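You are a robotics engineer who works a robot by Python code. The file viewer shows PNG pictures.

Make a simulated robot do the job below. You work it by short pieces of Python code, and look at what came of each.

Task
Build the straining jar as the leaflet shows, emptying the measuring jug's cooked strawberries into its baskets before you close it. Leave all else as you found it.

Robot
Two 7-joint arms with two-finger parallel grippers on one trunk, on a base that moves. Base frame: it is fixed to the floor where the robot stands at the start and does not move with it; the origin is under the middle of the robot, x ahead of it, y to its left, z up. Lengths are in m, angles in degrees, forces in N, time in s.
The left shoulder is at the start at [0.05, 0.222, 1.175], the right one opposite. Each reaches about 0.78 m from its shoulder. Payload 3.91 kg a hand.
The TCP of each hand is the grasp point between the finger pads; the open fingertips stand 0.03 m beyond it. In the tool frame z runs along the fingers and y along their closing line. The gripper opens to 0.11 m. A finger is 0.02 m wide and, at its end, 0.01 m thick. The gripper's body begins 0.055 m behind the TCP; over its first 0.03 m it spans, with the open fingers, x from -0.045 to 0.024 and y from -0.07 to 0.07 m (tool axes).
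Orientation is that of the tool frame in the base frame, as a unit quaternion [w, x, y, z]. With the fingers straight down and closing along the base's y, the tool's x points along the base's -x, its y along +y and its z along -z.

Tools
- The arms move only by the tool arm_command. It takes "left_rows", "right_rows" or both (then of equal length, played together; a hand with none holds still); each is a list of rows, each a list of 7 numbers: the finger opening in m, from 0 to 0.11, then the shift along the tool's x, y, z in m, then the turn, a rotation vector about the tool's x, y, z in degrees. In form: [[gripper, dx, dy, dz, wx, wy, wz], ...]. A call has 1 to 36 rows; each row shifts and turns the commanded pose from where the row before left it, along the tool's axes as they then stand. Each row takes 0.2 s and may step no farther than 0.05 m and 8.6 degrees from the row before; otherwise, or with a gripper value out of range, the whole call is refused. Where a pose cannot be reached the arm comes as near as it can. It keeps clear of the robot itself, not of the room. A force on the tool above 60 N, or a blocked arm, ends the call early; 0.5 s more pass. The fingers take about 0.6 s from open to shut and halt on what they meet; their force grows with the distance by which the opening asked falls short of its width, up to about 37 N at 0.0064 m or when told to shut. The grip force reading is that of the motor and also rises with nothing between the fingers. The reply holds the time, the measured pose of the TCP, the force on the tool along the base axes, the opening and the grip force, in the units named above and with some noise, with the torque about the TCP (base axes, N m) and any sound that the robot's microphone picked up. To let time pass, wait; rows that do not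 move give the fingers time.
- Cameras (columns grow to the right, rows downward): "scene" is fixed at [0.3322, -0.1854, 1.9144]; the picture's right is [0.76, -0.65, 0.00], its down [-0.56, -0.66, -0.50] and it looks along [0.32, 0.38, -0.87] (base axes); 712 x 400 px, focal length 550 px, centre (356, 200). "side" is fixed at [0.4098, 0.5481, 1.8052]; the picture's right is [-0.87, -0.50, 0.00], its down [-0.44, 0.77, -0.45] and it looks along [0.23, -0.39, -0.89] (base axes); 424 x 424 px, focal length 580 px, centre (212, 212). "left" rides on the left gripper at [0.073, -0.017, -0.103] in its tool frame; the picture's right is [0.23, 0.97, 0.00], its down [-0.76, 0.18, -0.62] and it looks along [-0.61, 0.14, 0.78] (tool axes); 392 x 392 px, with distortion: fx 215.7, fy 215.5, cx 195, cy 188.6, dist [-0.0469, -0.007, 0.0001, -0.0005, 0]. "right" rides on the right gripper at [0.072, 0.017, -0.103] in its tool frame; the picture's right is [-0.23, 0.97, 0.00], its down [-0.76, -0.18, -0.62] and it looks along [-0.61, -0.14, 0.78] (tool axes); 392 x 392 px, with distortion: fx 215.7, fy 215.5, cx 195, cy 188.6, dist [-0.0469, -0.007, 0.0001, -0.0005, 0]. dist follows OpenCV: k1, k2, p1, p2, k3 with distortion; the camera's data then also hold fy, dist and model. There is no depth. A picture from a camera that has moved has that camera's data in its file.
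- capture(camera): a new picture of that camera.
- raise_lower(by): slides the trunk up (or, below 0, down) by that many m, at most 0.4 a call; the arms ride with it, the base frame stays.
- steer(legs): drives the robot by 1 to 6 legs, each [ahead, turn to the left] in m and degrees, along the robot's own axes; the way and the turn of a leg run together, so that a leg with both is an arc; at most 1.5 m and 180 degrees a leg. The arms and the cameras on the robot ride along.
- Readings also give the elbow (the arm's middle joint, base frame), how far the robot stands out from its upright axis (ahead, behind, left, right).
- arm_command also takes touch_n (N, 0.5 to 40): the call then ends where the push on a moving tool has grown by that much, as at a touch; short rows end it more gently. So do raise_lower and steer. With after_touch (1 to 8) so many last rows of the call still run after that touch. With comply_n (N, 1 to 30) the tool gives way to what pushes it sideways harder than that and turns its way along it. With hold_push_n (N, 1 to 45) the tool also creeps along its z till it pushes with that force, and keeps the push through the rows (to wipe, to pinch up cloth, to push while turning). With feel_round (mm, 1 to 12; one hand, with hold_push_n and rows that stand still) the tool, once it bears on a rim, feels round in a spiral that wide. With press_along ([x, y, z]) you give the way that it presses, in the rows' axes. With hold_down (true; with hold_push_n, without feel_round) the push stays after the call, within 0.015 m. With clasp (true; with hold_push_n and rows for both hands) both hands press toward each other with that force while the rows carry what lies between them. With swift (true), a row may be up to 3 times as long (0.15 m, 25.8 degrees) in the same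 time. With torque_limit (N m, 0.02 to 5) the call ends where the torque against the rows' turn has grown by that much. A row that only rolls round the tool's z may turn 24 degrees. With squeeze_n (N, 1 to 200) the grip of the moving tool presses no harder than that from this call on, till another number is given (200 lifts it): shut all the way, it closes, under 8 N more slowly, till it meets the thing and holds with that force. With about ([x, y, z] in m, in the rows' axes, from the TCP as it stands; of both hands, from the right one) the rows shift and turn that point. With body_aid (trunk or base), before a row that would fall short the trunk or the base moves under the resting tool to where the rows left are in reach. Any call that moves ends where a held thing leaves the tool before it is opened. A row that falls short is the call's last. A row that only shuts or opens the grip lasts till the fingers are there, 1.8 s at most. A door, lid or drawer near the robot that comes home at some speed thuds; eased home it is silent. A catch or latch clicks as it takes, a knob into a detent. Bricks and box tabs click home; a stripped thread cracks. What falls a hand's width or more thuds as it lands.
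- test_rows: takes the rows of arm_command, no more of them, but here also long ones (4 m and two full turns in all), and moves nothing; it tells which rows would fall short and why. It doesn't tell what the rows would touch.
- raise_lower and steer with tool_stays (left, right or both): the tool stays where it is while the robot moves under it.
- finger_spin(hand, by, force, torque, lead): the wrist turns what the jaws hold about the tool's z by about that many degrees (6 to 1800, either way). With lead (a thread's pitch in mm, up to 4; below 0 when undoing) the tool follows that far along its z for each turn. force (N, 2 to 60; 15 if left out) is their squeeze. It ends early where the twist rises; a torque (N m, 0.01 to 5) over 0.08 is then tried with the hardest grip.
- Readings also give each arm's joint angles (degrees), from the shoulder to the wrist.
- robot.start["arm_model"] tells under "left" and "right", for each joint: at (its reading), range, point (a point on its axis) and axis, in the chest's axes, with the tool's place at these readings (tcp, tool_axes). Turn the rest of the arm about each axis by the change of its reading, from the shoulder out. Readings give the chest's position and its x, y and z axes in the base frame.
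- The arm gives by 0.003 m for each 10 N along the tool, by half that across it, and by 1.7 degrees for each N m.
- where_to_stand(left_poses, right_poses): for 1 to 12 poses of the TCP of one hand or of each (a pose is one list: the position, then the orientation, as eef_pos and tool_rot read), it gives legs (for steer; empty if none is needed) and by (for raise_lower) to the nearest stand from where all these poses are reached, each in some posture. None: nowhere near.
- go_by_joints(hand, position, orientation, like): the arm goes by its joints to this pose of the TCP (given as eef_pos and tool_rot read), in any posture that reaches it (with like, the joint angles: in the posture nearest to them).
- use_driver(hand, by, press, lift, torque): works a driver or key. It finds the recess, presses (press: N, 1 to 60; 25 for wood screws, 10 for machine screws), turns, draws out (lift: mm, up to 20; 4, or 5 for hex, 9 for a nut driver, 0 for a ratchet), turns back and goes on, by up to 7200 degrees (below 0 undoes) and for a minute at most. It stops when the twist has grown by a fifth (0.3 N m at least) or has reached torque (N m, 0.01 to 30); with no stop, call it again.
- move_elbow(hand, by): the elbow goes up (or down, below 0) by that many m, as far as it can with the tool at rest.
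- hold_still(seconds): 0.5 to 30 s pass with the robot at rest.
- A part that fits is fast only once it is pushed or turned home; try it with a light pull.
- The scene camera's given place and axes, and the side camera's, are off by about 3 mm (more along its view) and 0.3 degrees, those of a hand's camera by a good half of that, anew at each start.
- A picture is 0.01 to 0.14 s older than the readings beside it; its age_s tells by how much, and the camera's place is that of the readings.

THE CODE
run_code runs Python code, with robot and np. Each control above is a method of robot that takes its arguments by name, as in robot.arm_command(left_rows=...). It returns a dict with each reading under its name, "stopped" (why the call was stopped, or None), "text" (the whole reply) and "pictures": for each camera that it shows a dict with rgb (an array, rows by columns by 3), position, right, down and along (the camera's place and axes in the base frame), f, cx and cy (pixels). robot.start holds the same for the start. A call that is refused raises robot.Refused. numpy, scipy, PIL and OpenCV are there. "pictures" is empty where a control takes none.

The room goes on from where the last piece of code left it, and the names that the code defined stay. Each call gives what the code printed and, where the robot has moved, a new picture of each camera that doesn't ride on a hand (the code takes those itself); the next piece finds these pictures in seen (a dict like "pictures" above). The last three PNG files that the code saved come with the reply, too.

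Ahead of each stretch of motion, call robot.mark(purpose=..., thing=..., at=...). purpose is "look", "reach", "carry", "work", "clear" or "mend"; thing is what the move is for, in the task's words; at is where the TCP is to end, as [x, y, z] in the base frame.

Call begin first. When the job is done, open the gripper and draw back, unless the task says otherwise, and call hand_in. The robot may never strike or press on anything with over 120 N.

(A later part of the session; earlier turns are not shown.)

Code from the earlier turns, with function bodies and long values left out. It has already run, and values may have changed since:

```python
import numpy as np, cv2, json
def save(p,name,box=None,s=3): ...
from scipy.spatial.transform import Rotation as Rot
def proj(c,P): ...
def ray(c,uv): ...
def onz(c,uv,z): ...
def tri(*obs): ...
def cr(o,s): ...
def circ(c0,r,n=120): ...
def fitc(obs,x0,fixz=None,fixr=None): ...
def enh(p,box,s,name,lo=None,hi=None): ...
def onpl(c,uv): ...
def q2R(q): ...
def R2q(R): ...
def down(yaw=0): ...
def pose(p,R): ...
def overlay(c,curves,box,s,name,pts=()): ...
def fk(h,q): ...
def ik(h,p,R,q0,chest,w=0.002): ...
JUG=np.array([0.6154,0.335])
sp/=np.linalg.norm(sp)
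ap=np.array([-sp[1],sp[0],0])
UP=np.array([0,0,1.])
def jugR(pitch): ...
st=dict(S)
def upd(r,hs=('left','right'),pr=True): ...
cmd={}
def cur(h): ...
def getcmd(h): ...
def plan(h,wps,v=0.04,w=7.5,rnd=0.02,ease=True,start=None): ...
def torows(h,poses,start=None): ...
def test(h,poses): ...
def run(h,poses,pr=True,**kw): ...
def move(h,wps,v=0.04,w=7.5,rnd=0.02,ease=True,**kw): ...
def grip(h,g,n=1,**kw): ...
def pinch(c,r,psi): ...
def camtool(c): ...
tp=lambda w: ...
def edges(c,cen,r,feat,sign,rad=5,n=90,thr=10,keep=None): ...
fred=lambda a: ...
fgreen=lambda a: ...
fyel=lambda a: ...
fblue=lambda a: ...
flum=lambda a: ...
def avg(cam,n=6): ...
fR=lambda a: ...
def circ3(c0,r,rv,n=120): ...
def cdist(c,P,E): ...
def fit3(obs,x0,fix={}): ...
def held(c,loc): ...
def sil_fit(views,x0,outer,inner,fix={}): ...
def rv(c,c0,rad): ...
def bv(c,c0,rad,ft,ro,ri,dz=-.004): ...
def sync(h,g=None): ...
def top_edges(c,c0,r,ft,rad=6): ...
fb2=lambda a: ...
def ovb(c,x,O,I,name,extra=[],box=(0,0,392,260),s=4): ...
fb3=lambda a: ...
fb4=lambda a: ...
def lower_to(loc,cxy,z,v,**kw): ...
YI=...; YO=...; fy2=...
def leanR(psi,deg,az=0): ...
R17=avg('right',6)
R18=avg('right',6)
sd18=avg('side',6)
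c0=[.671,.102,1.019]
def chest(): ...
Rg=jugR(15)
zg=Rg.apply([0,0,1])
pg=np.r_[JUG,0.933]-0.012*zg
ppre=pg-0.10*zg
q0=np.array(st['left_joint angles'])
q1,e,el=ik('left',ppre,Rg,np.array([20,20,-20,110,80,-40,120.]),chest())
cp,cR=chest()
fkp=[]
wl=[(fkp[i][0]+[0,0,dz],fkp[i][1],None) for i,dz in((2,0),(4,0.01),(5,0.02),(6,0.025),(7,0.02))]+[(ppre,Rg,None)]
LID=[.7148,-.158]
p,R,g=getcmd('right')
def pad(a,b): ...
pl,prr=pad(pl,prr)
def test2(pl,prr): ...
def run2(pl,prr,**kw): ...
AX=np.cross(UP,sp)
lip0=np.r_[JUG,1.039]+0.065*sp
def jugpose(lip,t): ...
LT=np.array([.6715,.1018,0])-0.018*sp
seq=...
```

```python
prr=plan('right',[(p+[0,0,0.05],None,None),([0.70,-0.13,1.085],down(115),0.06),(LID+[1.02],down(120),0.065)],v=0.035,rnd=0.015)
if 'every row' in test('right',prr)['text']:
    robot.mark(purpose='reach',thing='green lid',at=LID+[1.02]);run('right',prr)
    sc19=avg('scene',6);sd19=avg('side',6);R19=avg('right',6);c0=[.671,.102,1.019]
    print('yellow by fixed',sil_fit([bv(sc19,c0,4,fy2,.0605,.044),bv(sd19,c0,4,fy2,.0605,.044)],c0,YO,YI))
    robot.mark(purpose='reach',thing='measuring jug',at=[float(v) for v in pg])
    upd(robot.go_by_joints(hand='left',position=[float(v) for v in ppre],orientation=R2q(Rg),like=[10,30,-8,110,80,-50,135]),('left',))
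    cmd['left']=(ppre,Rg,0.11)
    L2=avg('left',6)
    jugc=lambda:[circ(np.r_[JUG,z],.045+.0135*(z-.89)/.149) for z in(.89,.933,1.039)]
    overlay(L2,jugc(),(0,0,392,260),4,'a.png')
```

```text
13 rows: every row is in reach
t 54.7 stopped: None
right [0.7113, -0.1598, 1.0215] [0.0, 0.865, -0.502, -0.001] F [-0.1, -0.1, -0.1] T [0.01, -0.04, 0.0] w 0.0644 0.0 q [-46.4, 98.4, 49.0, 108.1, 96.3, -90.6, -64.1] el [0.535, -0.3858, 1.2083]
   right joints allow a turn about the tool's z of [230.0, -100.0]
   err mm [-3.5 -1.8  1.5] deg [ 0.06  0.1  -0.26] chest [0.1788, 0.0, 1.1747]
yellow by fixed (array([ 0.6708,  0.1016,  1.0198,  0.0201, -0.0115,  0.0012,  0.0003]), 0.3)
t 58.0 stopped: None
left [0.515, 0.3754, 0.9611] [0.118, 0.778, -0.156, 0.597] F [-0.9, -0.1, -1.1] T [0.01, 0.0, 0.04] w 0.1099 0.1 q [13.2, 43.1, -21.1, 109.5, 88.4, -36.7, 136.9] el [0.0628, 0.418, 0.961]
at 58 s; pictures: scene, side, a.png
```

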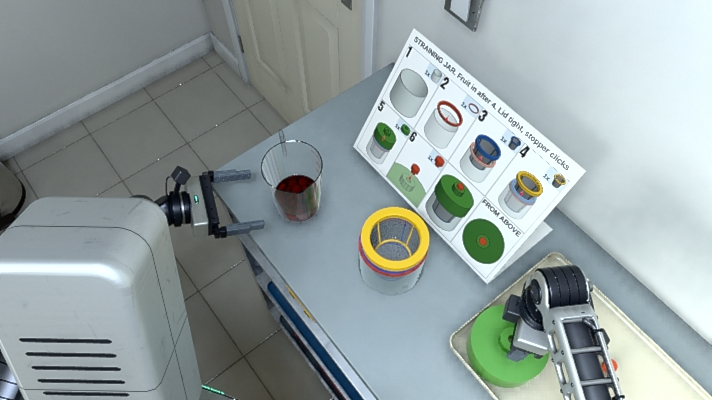

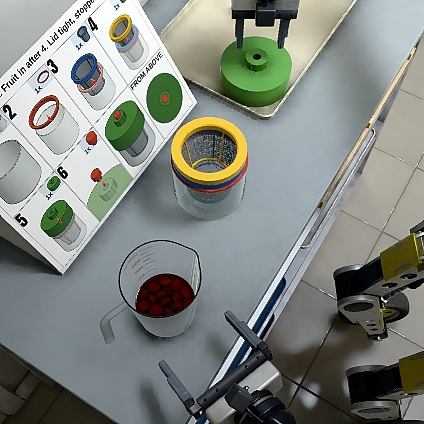

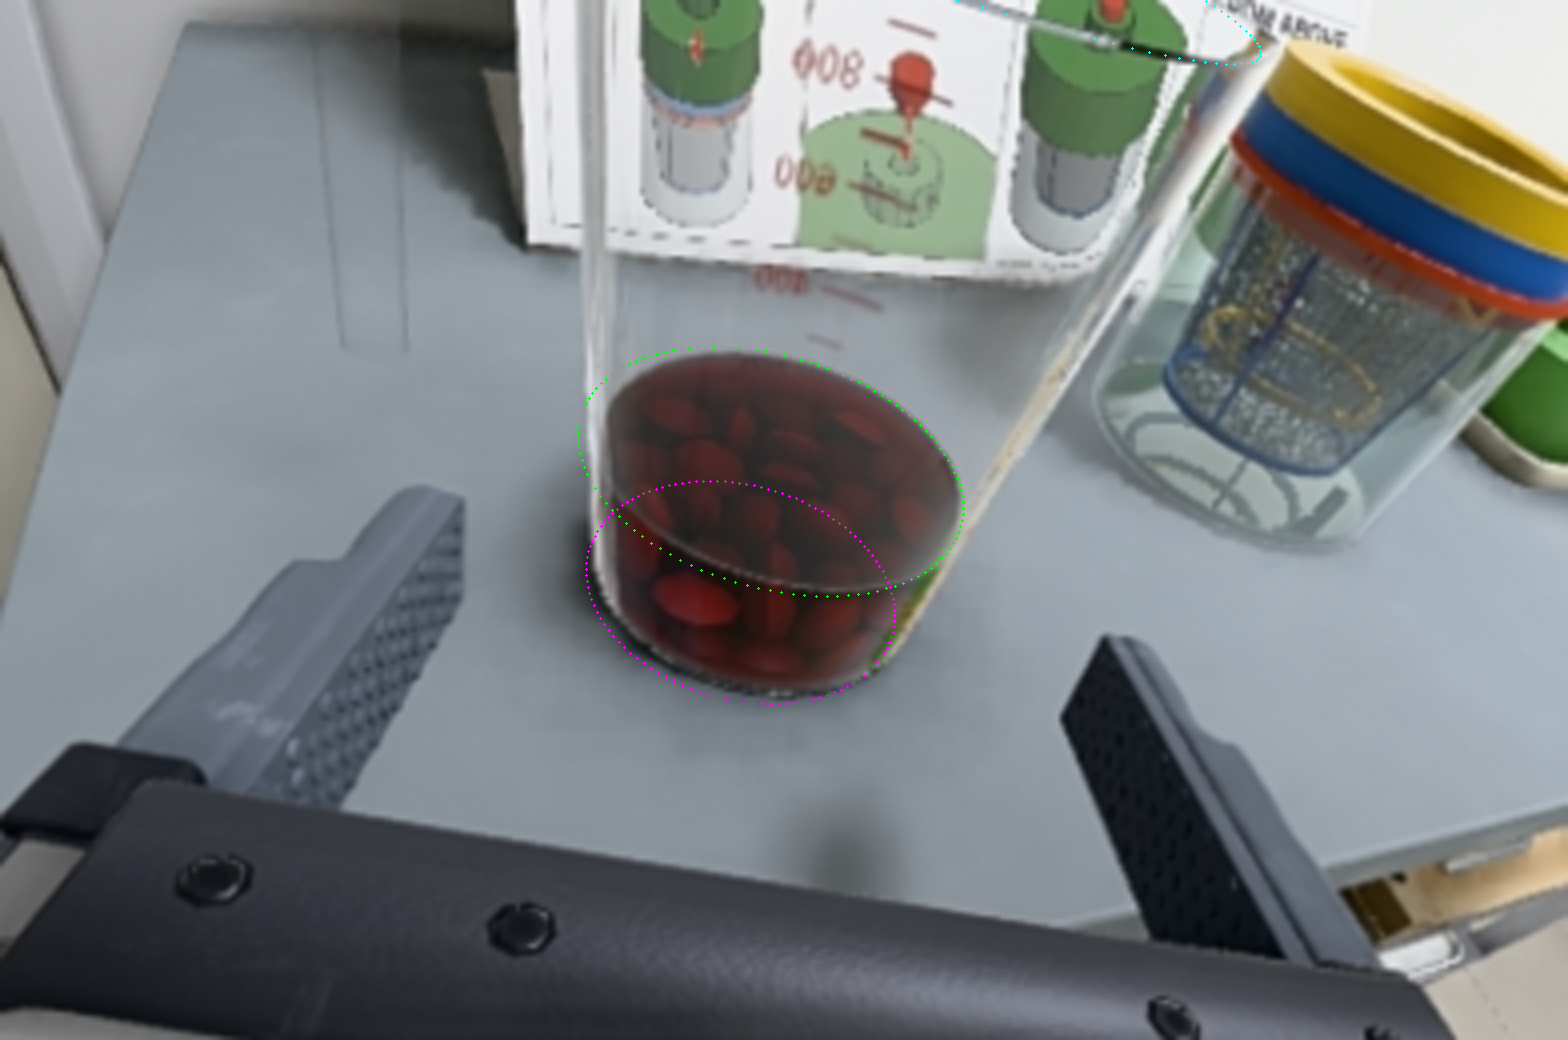

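```python
ct=camtool(L2);print(ct['position'],(proj(ct,tp(.1124))*4).round(0))
def onplane(c,uv,p0,n):
    d=ray(c,uv);return c['position']+d*((np.array(p0)-c['position'])@n)/(d@n)
for uv in [(597,560),(590,450),(585,330),(582,200),(580,50),(897,660),(945,580),(975,525),(1030,440),(1100,340),(1200,180),(1280,45),(408,352),(340,345),(402,150)]:
    P=onplane(L2,np.array(uv)/4,np.r_[JUG,.93],ap);print(uv,'s',round((P[:2]-JUG)@sp[:2],4),'z',round(P[2],4))
enh(L2,(130,0,330,190),6,'a.png',40,220)
# clearance of the jug over the stack
zs=np.linspace(.89,1.039,30);an=np.radians(np.arange(0,360,6))
JP=np.array([np.r_[JUG,z]+((.044+.0145*(z-.89)/.149)+(.002+.006*(z-.89)/.149)*max(0,1-abs((a+np.pi)%(2*np.pi)-np.pi)/.5))*(np.cos(a)*sp+np.sin(a)*ap) for z in zs for a in an])
GP=pg+Rg.apply([[x,y,z] for x in(-.045,0,.024) for y in(-.075,0,.075) for z in(-.055,-.085,-.12)]+[[x,y,z] for x in(-.01,.01) for y in(-.07,.07) for z in(-.03,0,.03)]+[[.073+a,-.017+b,-.103+c] for a in(-.025,.025) for b in(-.025,.025) for c in(-.025,.025)])
YC=np.array([.671,.1018])
def clr(lip,t,P):
    Q=np.array(lip)+Rot.from_rotvec(AX*np.radians(t)).apply(P-lip0);dr=np.linalg.norm(Q[:,:2]-YC,axis=1)-.062;dz=Q[:,2]-1.019
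    d=np.where((dr>0)&(dz>0),np.hypot(dr,dz),np.maximum(dr,dz));return round(d.min(),4),round(Q[:,2].min(),3)
LT=np.r_[YC,0]-0.018*sp
for t,z,b in[(15,1.085,.13),(30,1.085,.07),(45,1.07,.025),(55,1.058,.004),(62,1.052,0),(70,1.046,0),(80,1.038,0),(90,1.032,0),(100,1.030,0),(120,1.030,0),(140,1.030,0)]:
    l=LT+[0,0,z]-b*sp;print(t,clr(l,t,JP),clr(l,t,GP))
seq=[(pg,Rg,0.11),jugpose(lip0+[0,0,.05],0)]+[jugpose(LT+[0,0,z]-b*sp,t) for t,z,b in[(30,1.08,.06),(60,1.052,0),(80,1.04,0),(100,1.032,0),(120,1.032,0),(140,1.032,0)]]
test('left',seq);
```

```text
[ 0.07446808 -0.01779879 -0.10232174] [[ 456.  503.]
 [1101.  642.]
 [ 455.  610.]
 [1054.  729.]]
(597, 560) s -0.0427 z 0.8866
(590, 450) s -0.0465 z 0.9228
(585, 330) s -0.0492 z 0.9541
(582, 200) s -0.0512 z 0.9815
(580, 50) s -0.053 z 1.0072
(897, 660) s 0.0522 z 0.8708
(945, 580) s 0.0545 z 0.906
(975, 525) s 0.0551 z 0.9262
(1030, 440) s 0.0579 z 0.9536
(1100, 340) s 0.0618 z 0.9807
(1200, 180) s 0.0647 z 1.015
(1280, 45) s 0.066 z 1.0387
(408, 352) s -0.0899 z 0.939
(340, 345) s -0.1058 z 0.9372
(402, 150) s -0.0868 z 0.983
15 (np.float64(0.1034), np.float64(0.946)) (np.float64(0.1039), np.float64(0.955))
30 (np.float64(0.0595), np.float64(0.965)) (np.float64(0.0646), np.float64(0.966))
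45 (np.float64(0.0277), np.float64(0.978)) (np.float64(0.0389), np.float64(0.97))
55 (np.float64(0.015), np.float64(0.988)) (np.float64(0.0292), np.float64(0.974))
62 (np.float64(0.0144), np.float64(0.999)) (np.float64(0.0301), np.float64(0.981))
70 (np.float64(0.0158), np.float64(1.013)) (np.float64(0.034), np.float64(0.991))
80 (np.float64(0.0159), np.float64(1.031)) (np.float64(0.0377), np.float64(1.005))
90 (np.float64(0.0115), np.float64(1.03)) (np.float64(0.0401), np.float64(1.022))
100 (np.float64(0.0095), np.float64(1.029)) (np.float64(0.0424), np.float64(1.029))
120 (np.float64(0.0097), np.float64(1.029)) (np.float64(0.0509), np.float64(1.046))
140 (np.float64(0.01), np.float64(1.029)) (np.float64(0.0393), np.float64(1.048))
8 rows: every row is in reach
at 58 s; pictures: scene, side, a.png
```

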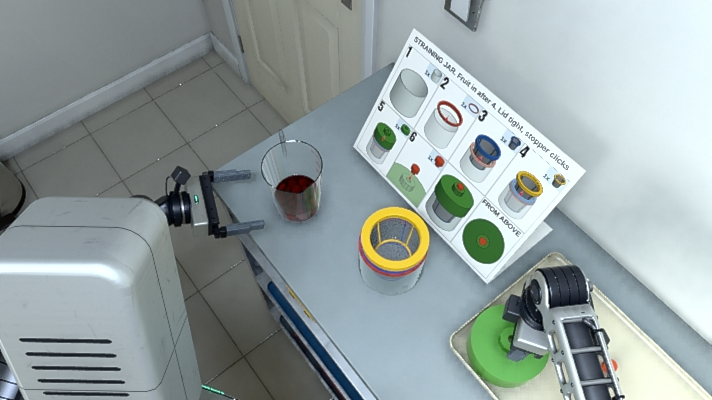

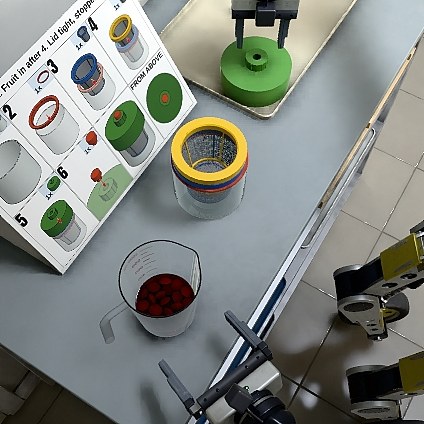

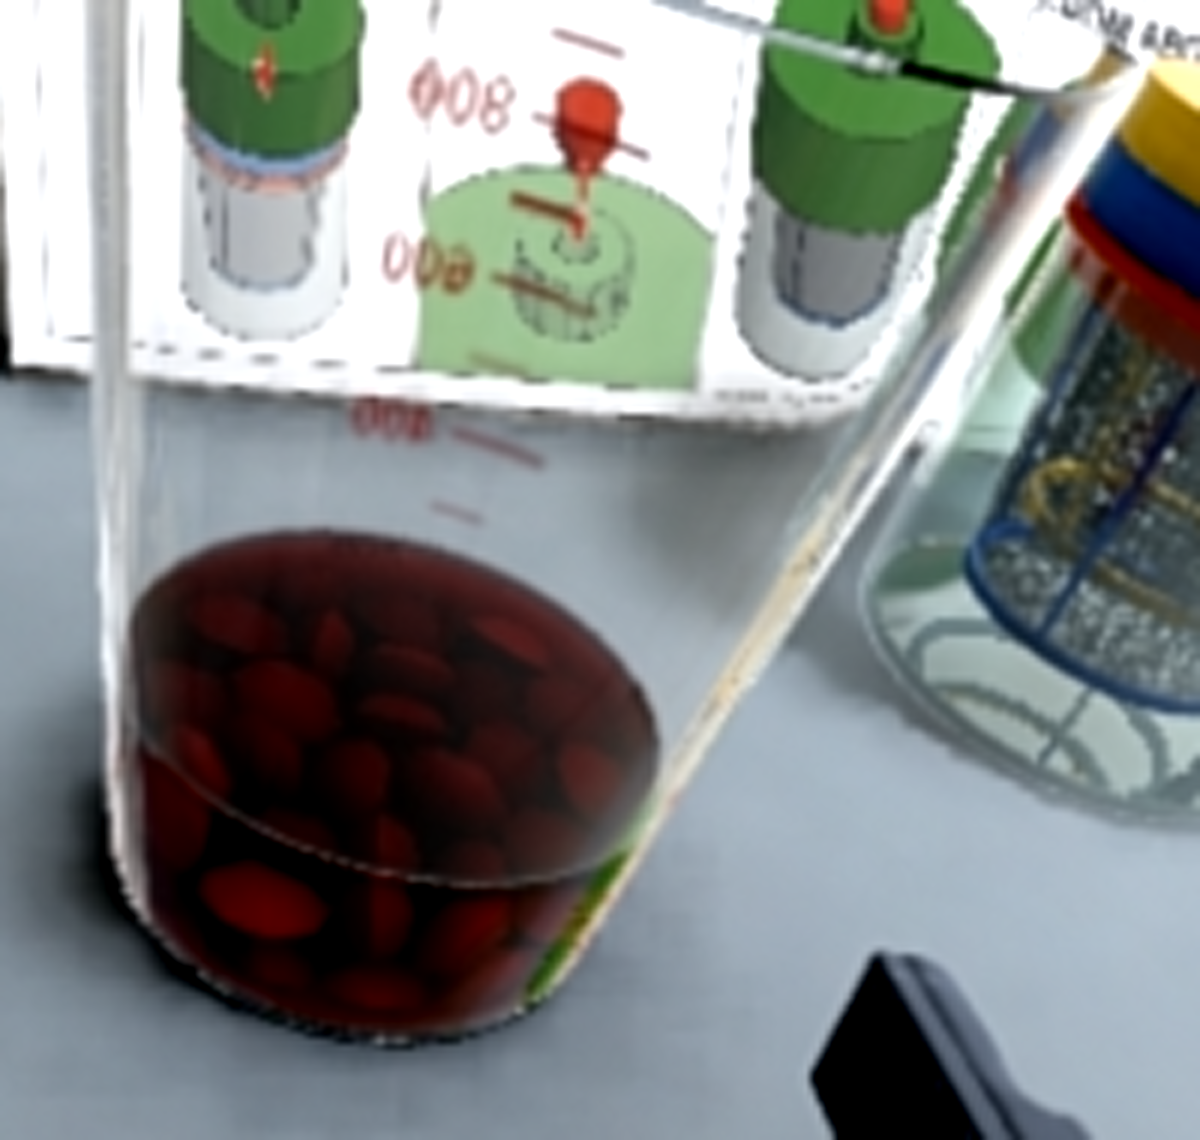

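```python
move('left',[(pg+0.0005*sp,Rg,0.11)],v=0.014)
L3=avg('left',4);sd20=avg('side',4);sc20=avg('scene',4)
overlay(L3,jugc(),(0,0,392,260),3,'a.png');save(sd20,'b.png',(85,225,275,405),5)
```

```text
t 60.1 stopped: None
left [0.6052, 0.3384, 0.9365] [0.118, 0.778, -0.156, 0.596] F [0.6, 0.4, 0.5] T [0.02, 0.0, 0.02] w 0.1099 0.1 q [25.4, 27.7, -31.5, 94.7, 77.1, -35.7, 138.6] el [0.1513, 0.395, 0.9414]
   left joints allow a turn about the tool's z of [310.0, -50.0]
   err mm [ 0.7 -0.5  0.4] deg [ 0.17  0.06 -0.24] chest [0.1789, 0.0001, 1.1755]
at 60 s; pictures: scene, side, a.png, b.png
```

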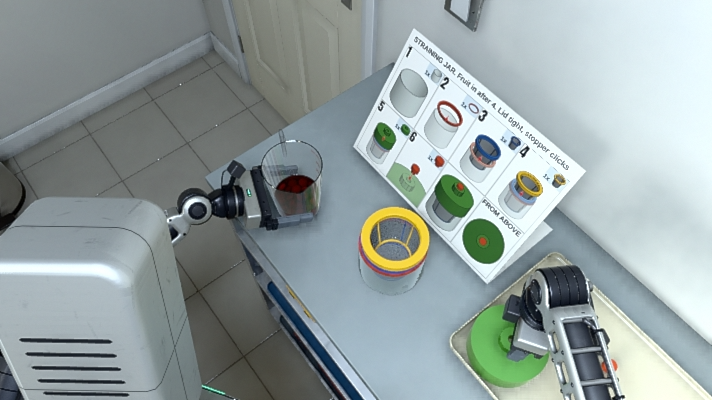

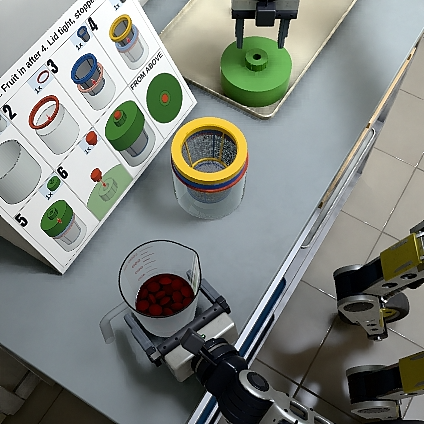

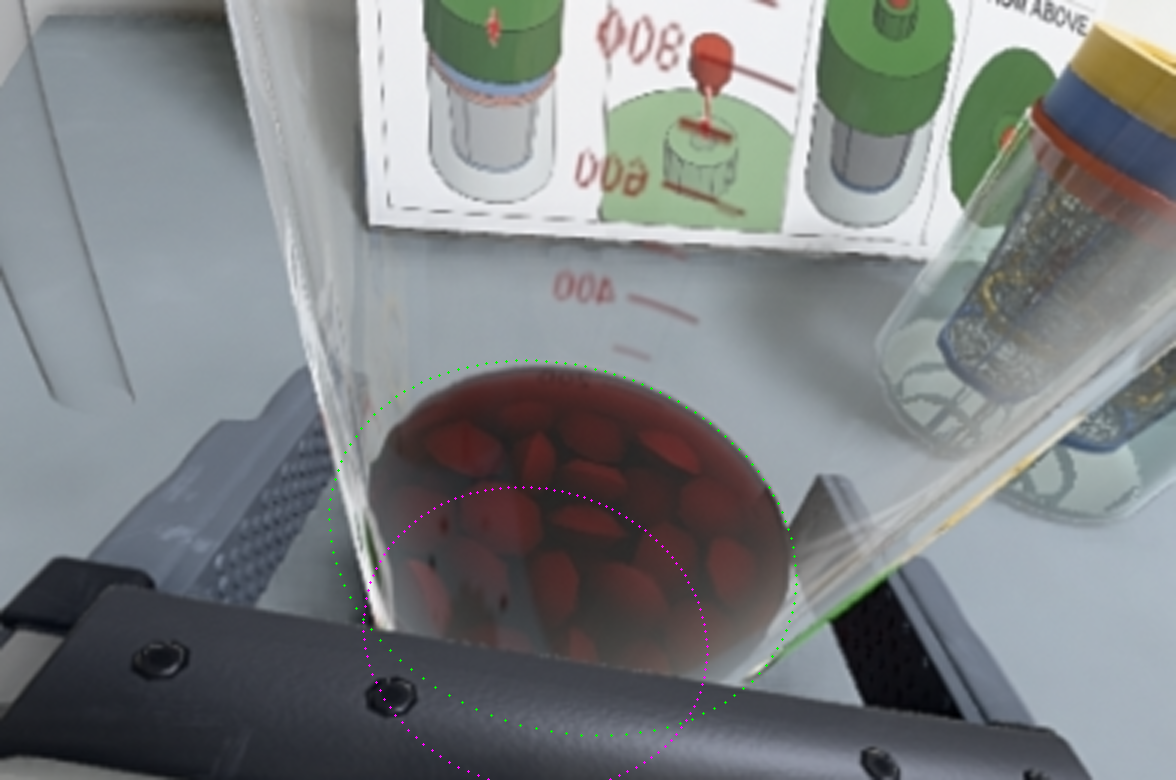

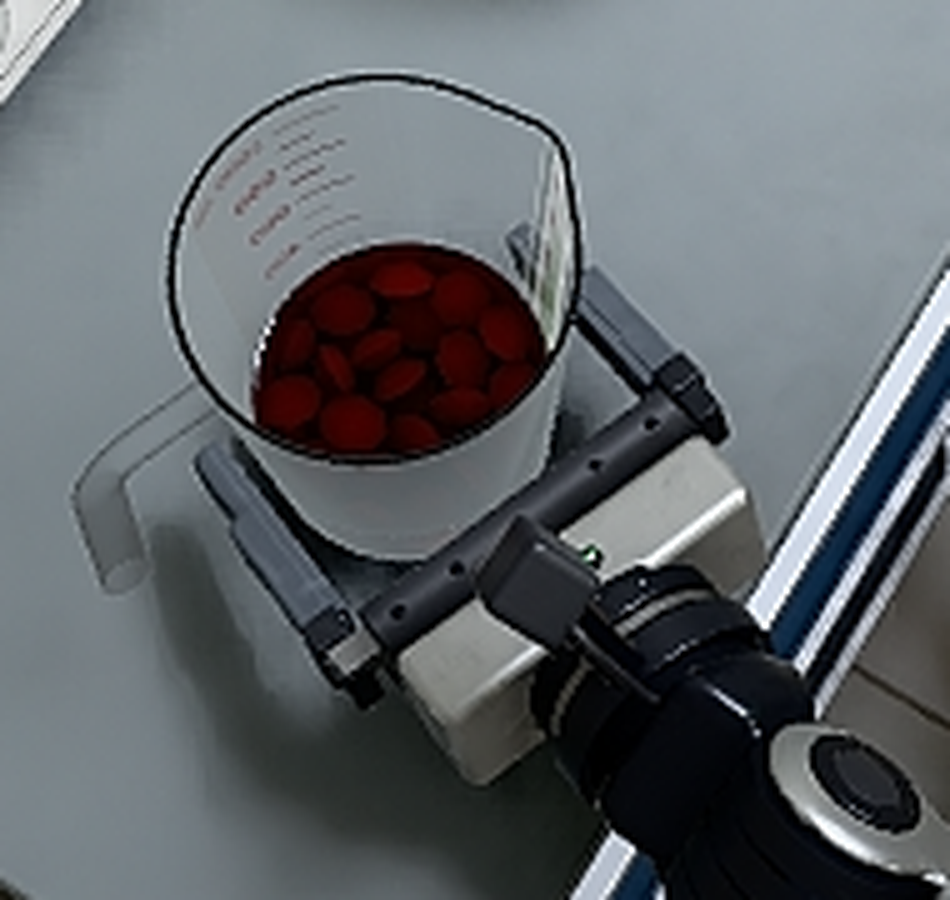

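```python
grip('left',0.085,n=2)
if st['left_grasp_force']>25 and st['left_gripper_width']>0.09:
    robot.mark(purpose='carry',thing='measuring jug to the baskets',at=[float(v) for v in jugpose(LT+[0,0,1.055],58)[0]])
    p,R,g=getcmd('left');move('left',[(p+[0,0,0.04]+0.005*sp,None,None)],v=0.012)
sd21=avg('side',6);sc21=avg('scene',6);L4=avg('left',3)
save(sd21,'a.png',(85,215,275,395),5);save(sc21,'b.png',(230,110,350,240),7)
```

```text
t 60.9 stopped: None
left [0.6051, 0.3385, 0.9365] [0.118, 0.779, -0.156, 0.596] F [0.3, 0.2, -0.2] T [0.01, -0.02, 0.04] w 0.1005 37.6 q [25.4, 27.7, -31.5, 94.7, 77.1, -35.7, 138.7] el [0.1499, 0.3935, 0.9414]
   left_mean force [-0.04, -0.13, 0.2]
   right_mean force [0.18, 0.35, 0.1]
   left joints allow a turn about the tool's z of [310.0, -50.0]
   err mm [ 0.6 -0.4  0.4] deg [ 0.18  0.13 -0.22] chest [0.1788, 0.0001, 1.1755]
t 62.5 stopped: None
left [0.6022, 0.3344, 0.9758] [0.121, 0.778, -0.155, 0.597] F [0.0, 0.1, -4.2] T [-0.01, 0.07, 0.04] w 0.1005 37.2 q [27.5, 28.8, -30.3, 100.5, 71.7, -39.2, 148.6] el [0.1533, 0.4012, 0.9508]
   left joints allow a turn about the tool's z of [360.0, -40.0]
   err mm [-0.4  0.1 -0.3] deg [-0.18  0.03 -0.34] chest [0.179, 0.0003, 1.1755]
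at 63 s; pictures: scene, side, a.png, b.png
```

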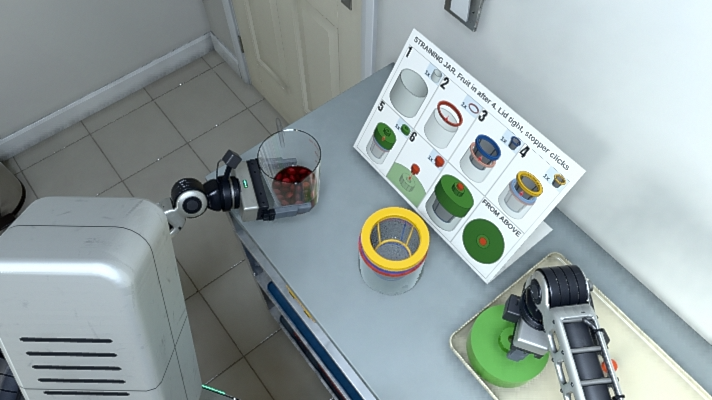

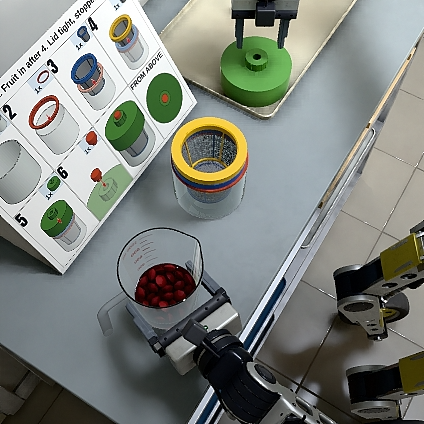

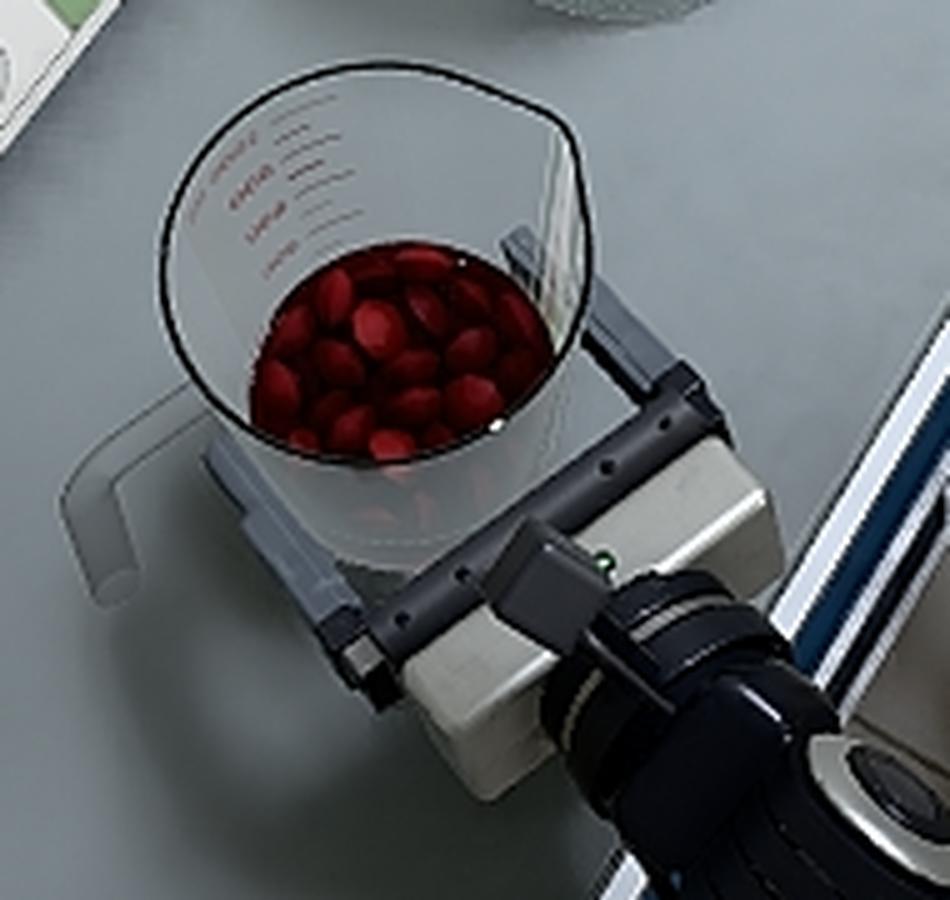

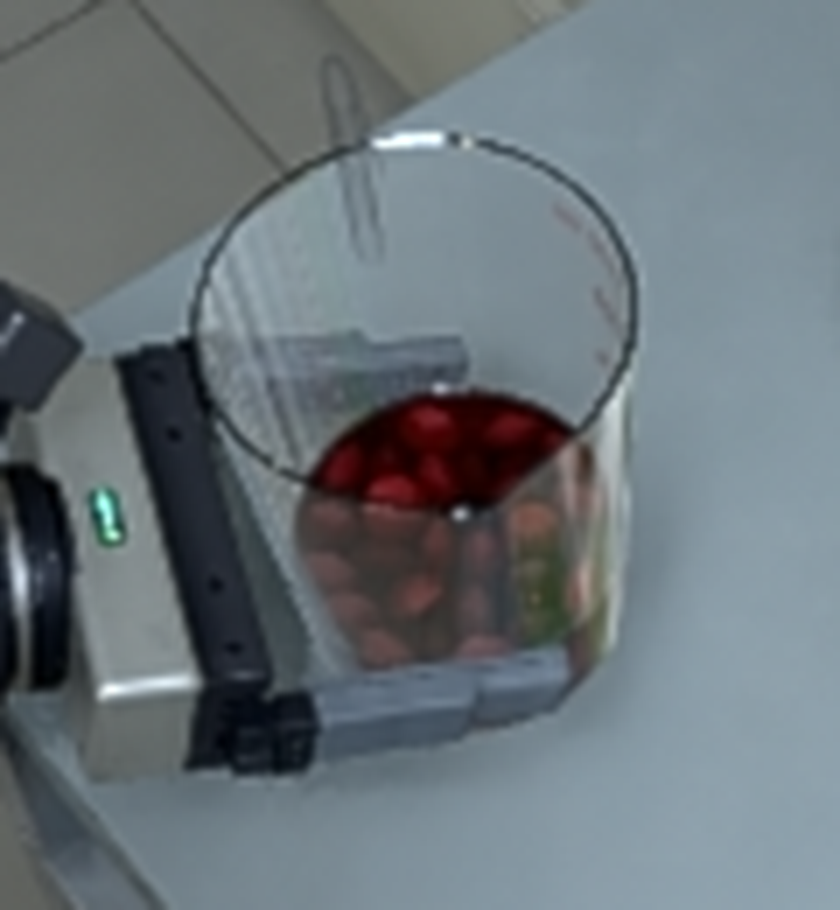

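```python
from scipy.interpolate import PchipInterpolator
p,R,g=getcmd('left');lipnow=lip0+(p-pg)
G_=0.085
kt=[0,12,28,42,52,62,70,80,90,100,140]
kl=[lipnow,0.72*lipnow+0.28*(LT+[0,0,1.11]),0.36*lipnow+0.64*(LT+[0,0,1.092]),0.09*lipnow+0.91*(LT+[0,0,1.076]),LT+[0,0,1.064]-0.002*sp,LT+[0,0,1.052],LT+[0,0,1.045],LT+[0,0,1.038],LT+[0,0,1.033],LT+[0,0,1.032],LT+[0,0,1.032]+0.004*sp]
LP=PchipInterpolator(kt,np.array(kl));off=np.zeros(3)
def jp(t): a,b,_=jugpose(LP(t)+off,t);return (a,b,G_)
def ez(a,b,n): s=np.arange(1,n+1)/n;return a+(b-a)*(0.5-0.5*np.cos(np.pi*s))
ts=ez(0,52,22);ps=[jp(t) for t in ts];print(min(clr(LP(t),t,JP)[0] for t in ts),min(clr(LP(t),t,GP)[0] for t in ts),min(clr(LP(t),t,GP)[1] for t in ts))
if 'every row' in test('left',ps)['text']:
    run('left',ps)
sd22=avg('side',6);sc22=avg('scene',6);L5=avg('left',3)
def jugnow():
    p,R=cur('left');T=R*Rg.inv();return lambda P:p+T.apply(np.array(P)-pg)
def showjug(a,b):
    f=jugnow();cv=[f(circ(np.r_[JUG,1.0386],.0575)),circ(np.r_[YC,1.018],.0445)];l=f(lip0);print('lip',l.round(4))
    overlay(a,cv,(110,70,290,270),5,'a.png',pts=[l,np.r_[l[:2],1.018]]);overlay(b,cv,(290,110,450,300),6,'b.png',pts=[l,np.r_[l[:2],1.018]])
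showjug(sd22,sc22);save(L5,'c.png',(0,0,392,260),2)
```

```text
0.0164 0.0256 0.947
22 rows: every row is in reach
t 67.5 stopped: None
left [0.7143, 0.2376, 1.051] [-0.235, 0.647, -0.401, 0.604] F [-0.4, 0.4, -5.0] T [0.04, 0.04, 0.0] w 0.1005 36.7 q [43.7, 8.2, -45.3, 91.7, 22.1, -36.1, 142.2] el [0.277, 0.3514, 0.9707]
   left joints allow a turn about the tool's z of [360.0, -70.0]
   err mm [ 0.4  0.9 -0.9] deg [ 0.09 -0.01 -0.13] chest [0.1792, 0.0003, 1.175]
lip [0.6787 0.1212 1.0629]
at 70 s; pictures: scene, side, a.png, b.png, c.png
```

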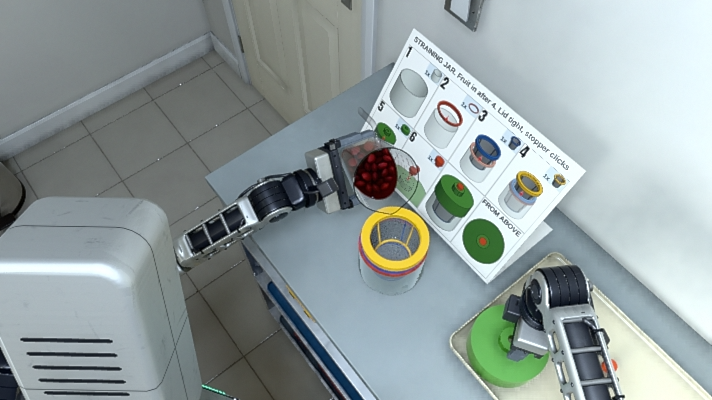

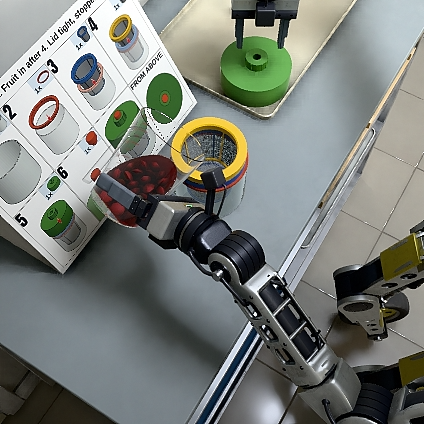

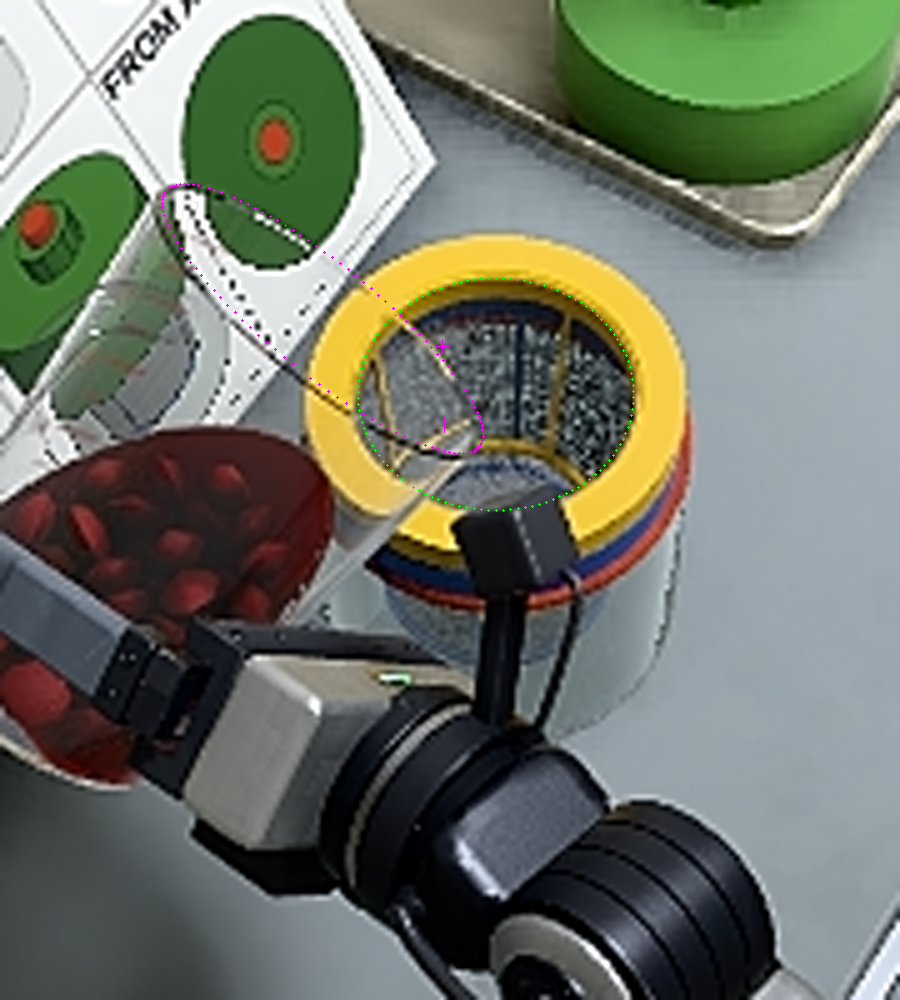

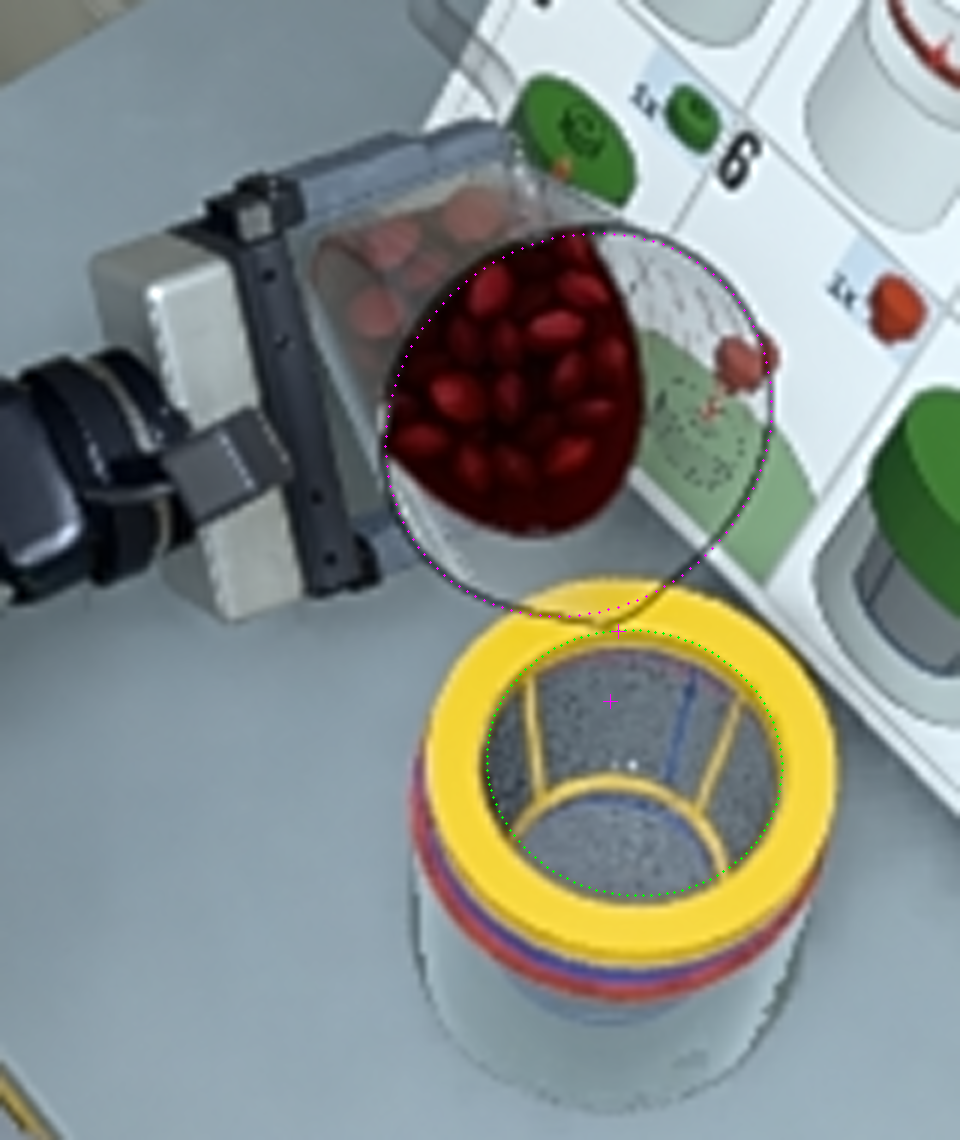

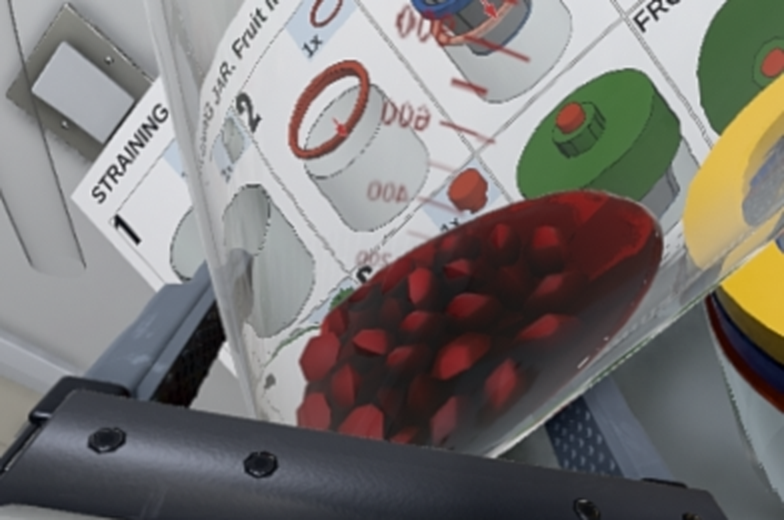

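```python
off=0.003*sp+0.001*ap
robot.mark(purpose='work',thing='pour the cooked strawberries from the measuring jug into the baskets',at=[float(v) for v in jp(130)[0]])
ts=np.r_[np.linspace(53,62,7),np.linspace(63,74,14)]
run('left',[jp(t) for t in ts])
def snap():
    a=avg('side',1);b=avg('scene',1);c=avg('left',1)
    save(a,'a.png',(110,70,290,270),4);save(b,'b.png',(300,110,460,310),5);save(c,'c.png',(0,0,392,260),2.5);print('lip',jugnow()(lip0).round(4));return a,b,c
_=snap()
```

```text
t 74.9 stopped: None
left [0.7111, 0.2264, 1.0764] [-0.375, 0.55, -0.484, 0.568] F [-0.2, -0.2, -3.8] T [0.1, 0.01, -0.01] w 0.1005 36.3 q [45.6, 9.1, -49.4, 94.6, 9.6, -34.9, 135.0] el [0.276, 0.3557, 0.979]
   left joints allow a turn about the tool's z of [360.0, -80.0]
   err mm [-0.2 -1.4  0.3] deg [ 0.28  0.09 -0.04] chest [0.1791, 0.0002, 1.1752]
lip [0.6773 0.1141 1.0418]
at 76 s; pictures: scene, side, a.png, b.png, c.png
```

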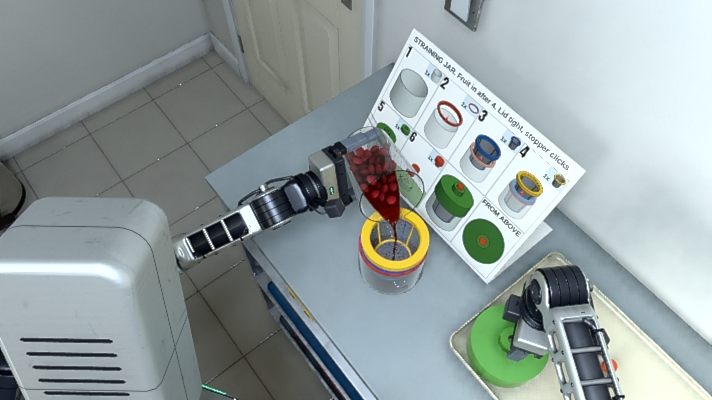

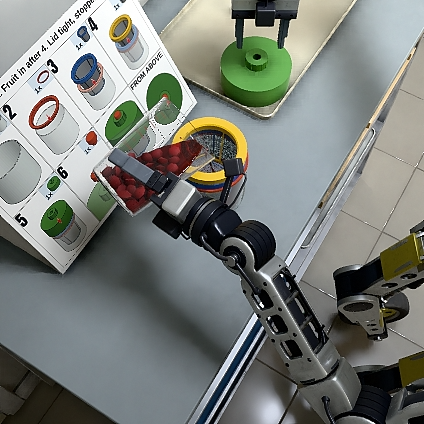

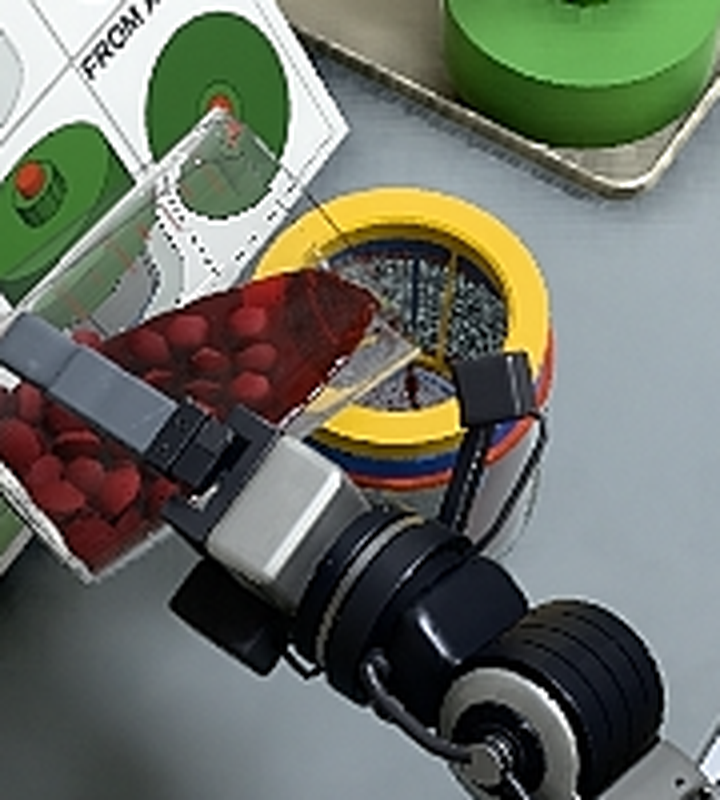

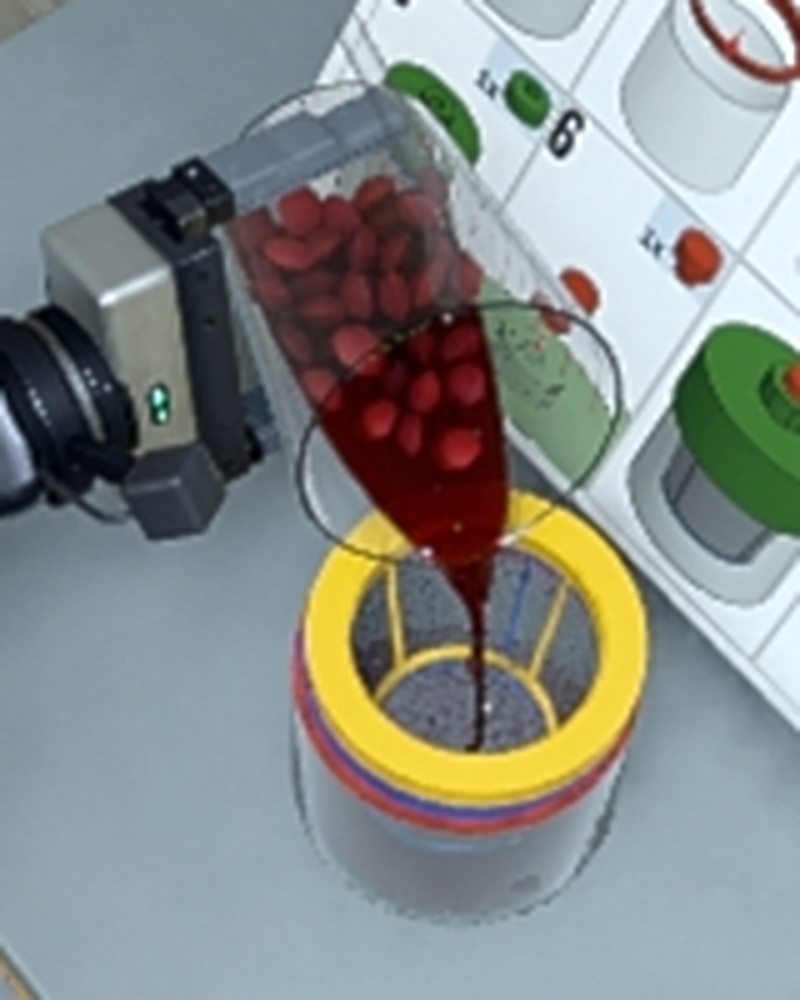

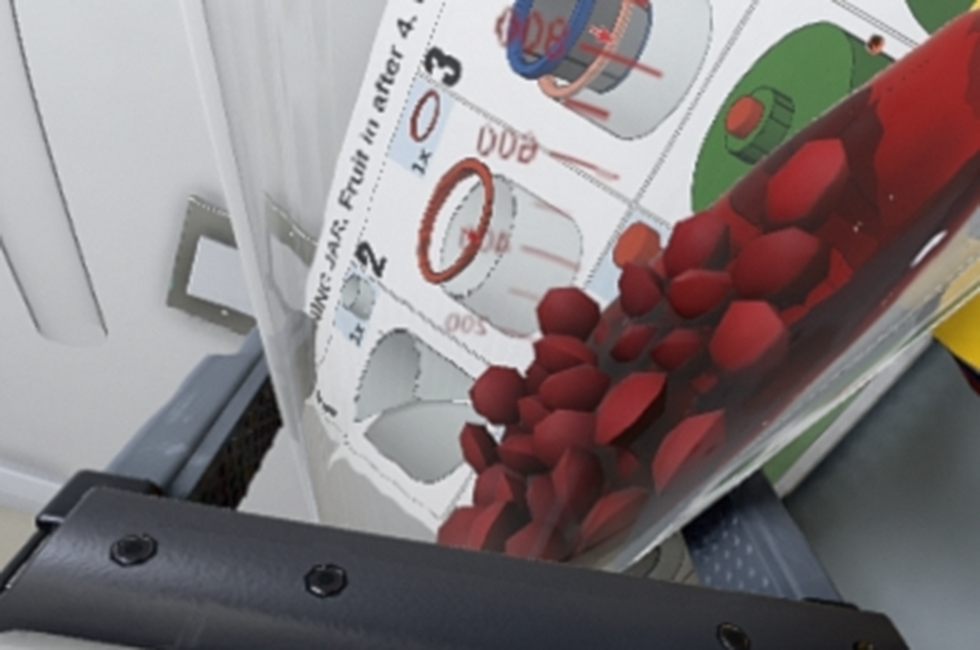

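```python
run('left',[jp(t) for t in np.linspace(74,94,29)[1:]])
_=snap()
```

```text
t 84.8 stopped: None
left [0.7049, 0.2087, 1.1042] [0.489, -0.446, 0.54, -0.519] F [-0.5, -0.2, -2.7] T [0.06, 0.04, 0.0] w 0.1002 37.2 q [47.9, 9.5, -53.3, 97.6, -0.9, -34.8, 128.4] el [0.2845, 0.3622, 0.9857]
   left joints allow a turn about the tool's z of [360.0, -100.0]
   err mm [ 0.7 -1.7 -0.2] deg [-0.12  0.02  0.22] chest [0.179, 0.0002, 1.1751]
lip [0.6787 0.1133 1.0324]
at 85 s; pictures: scene, side, a.png, b.png, c.png
```

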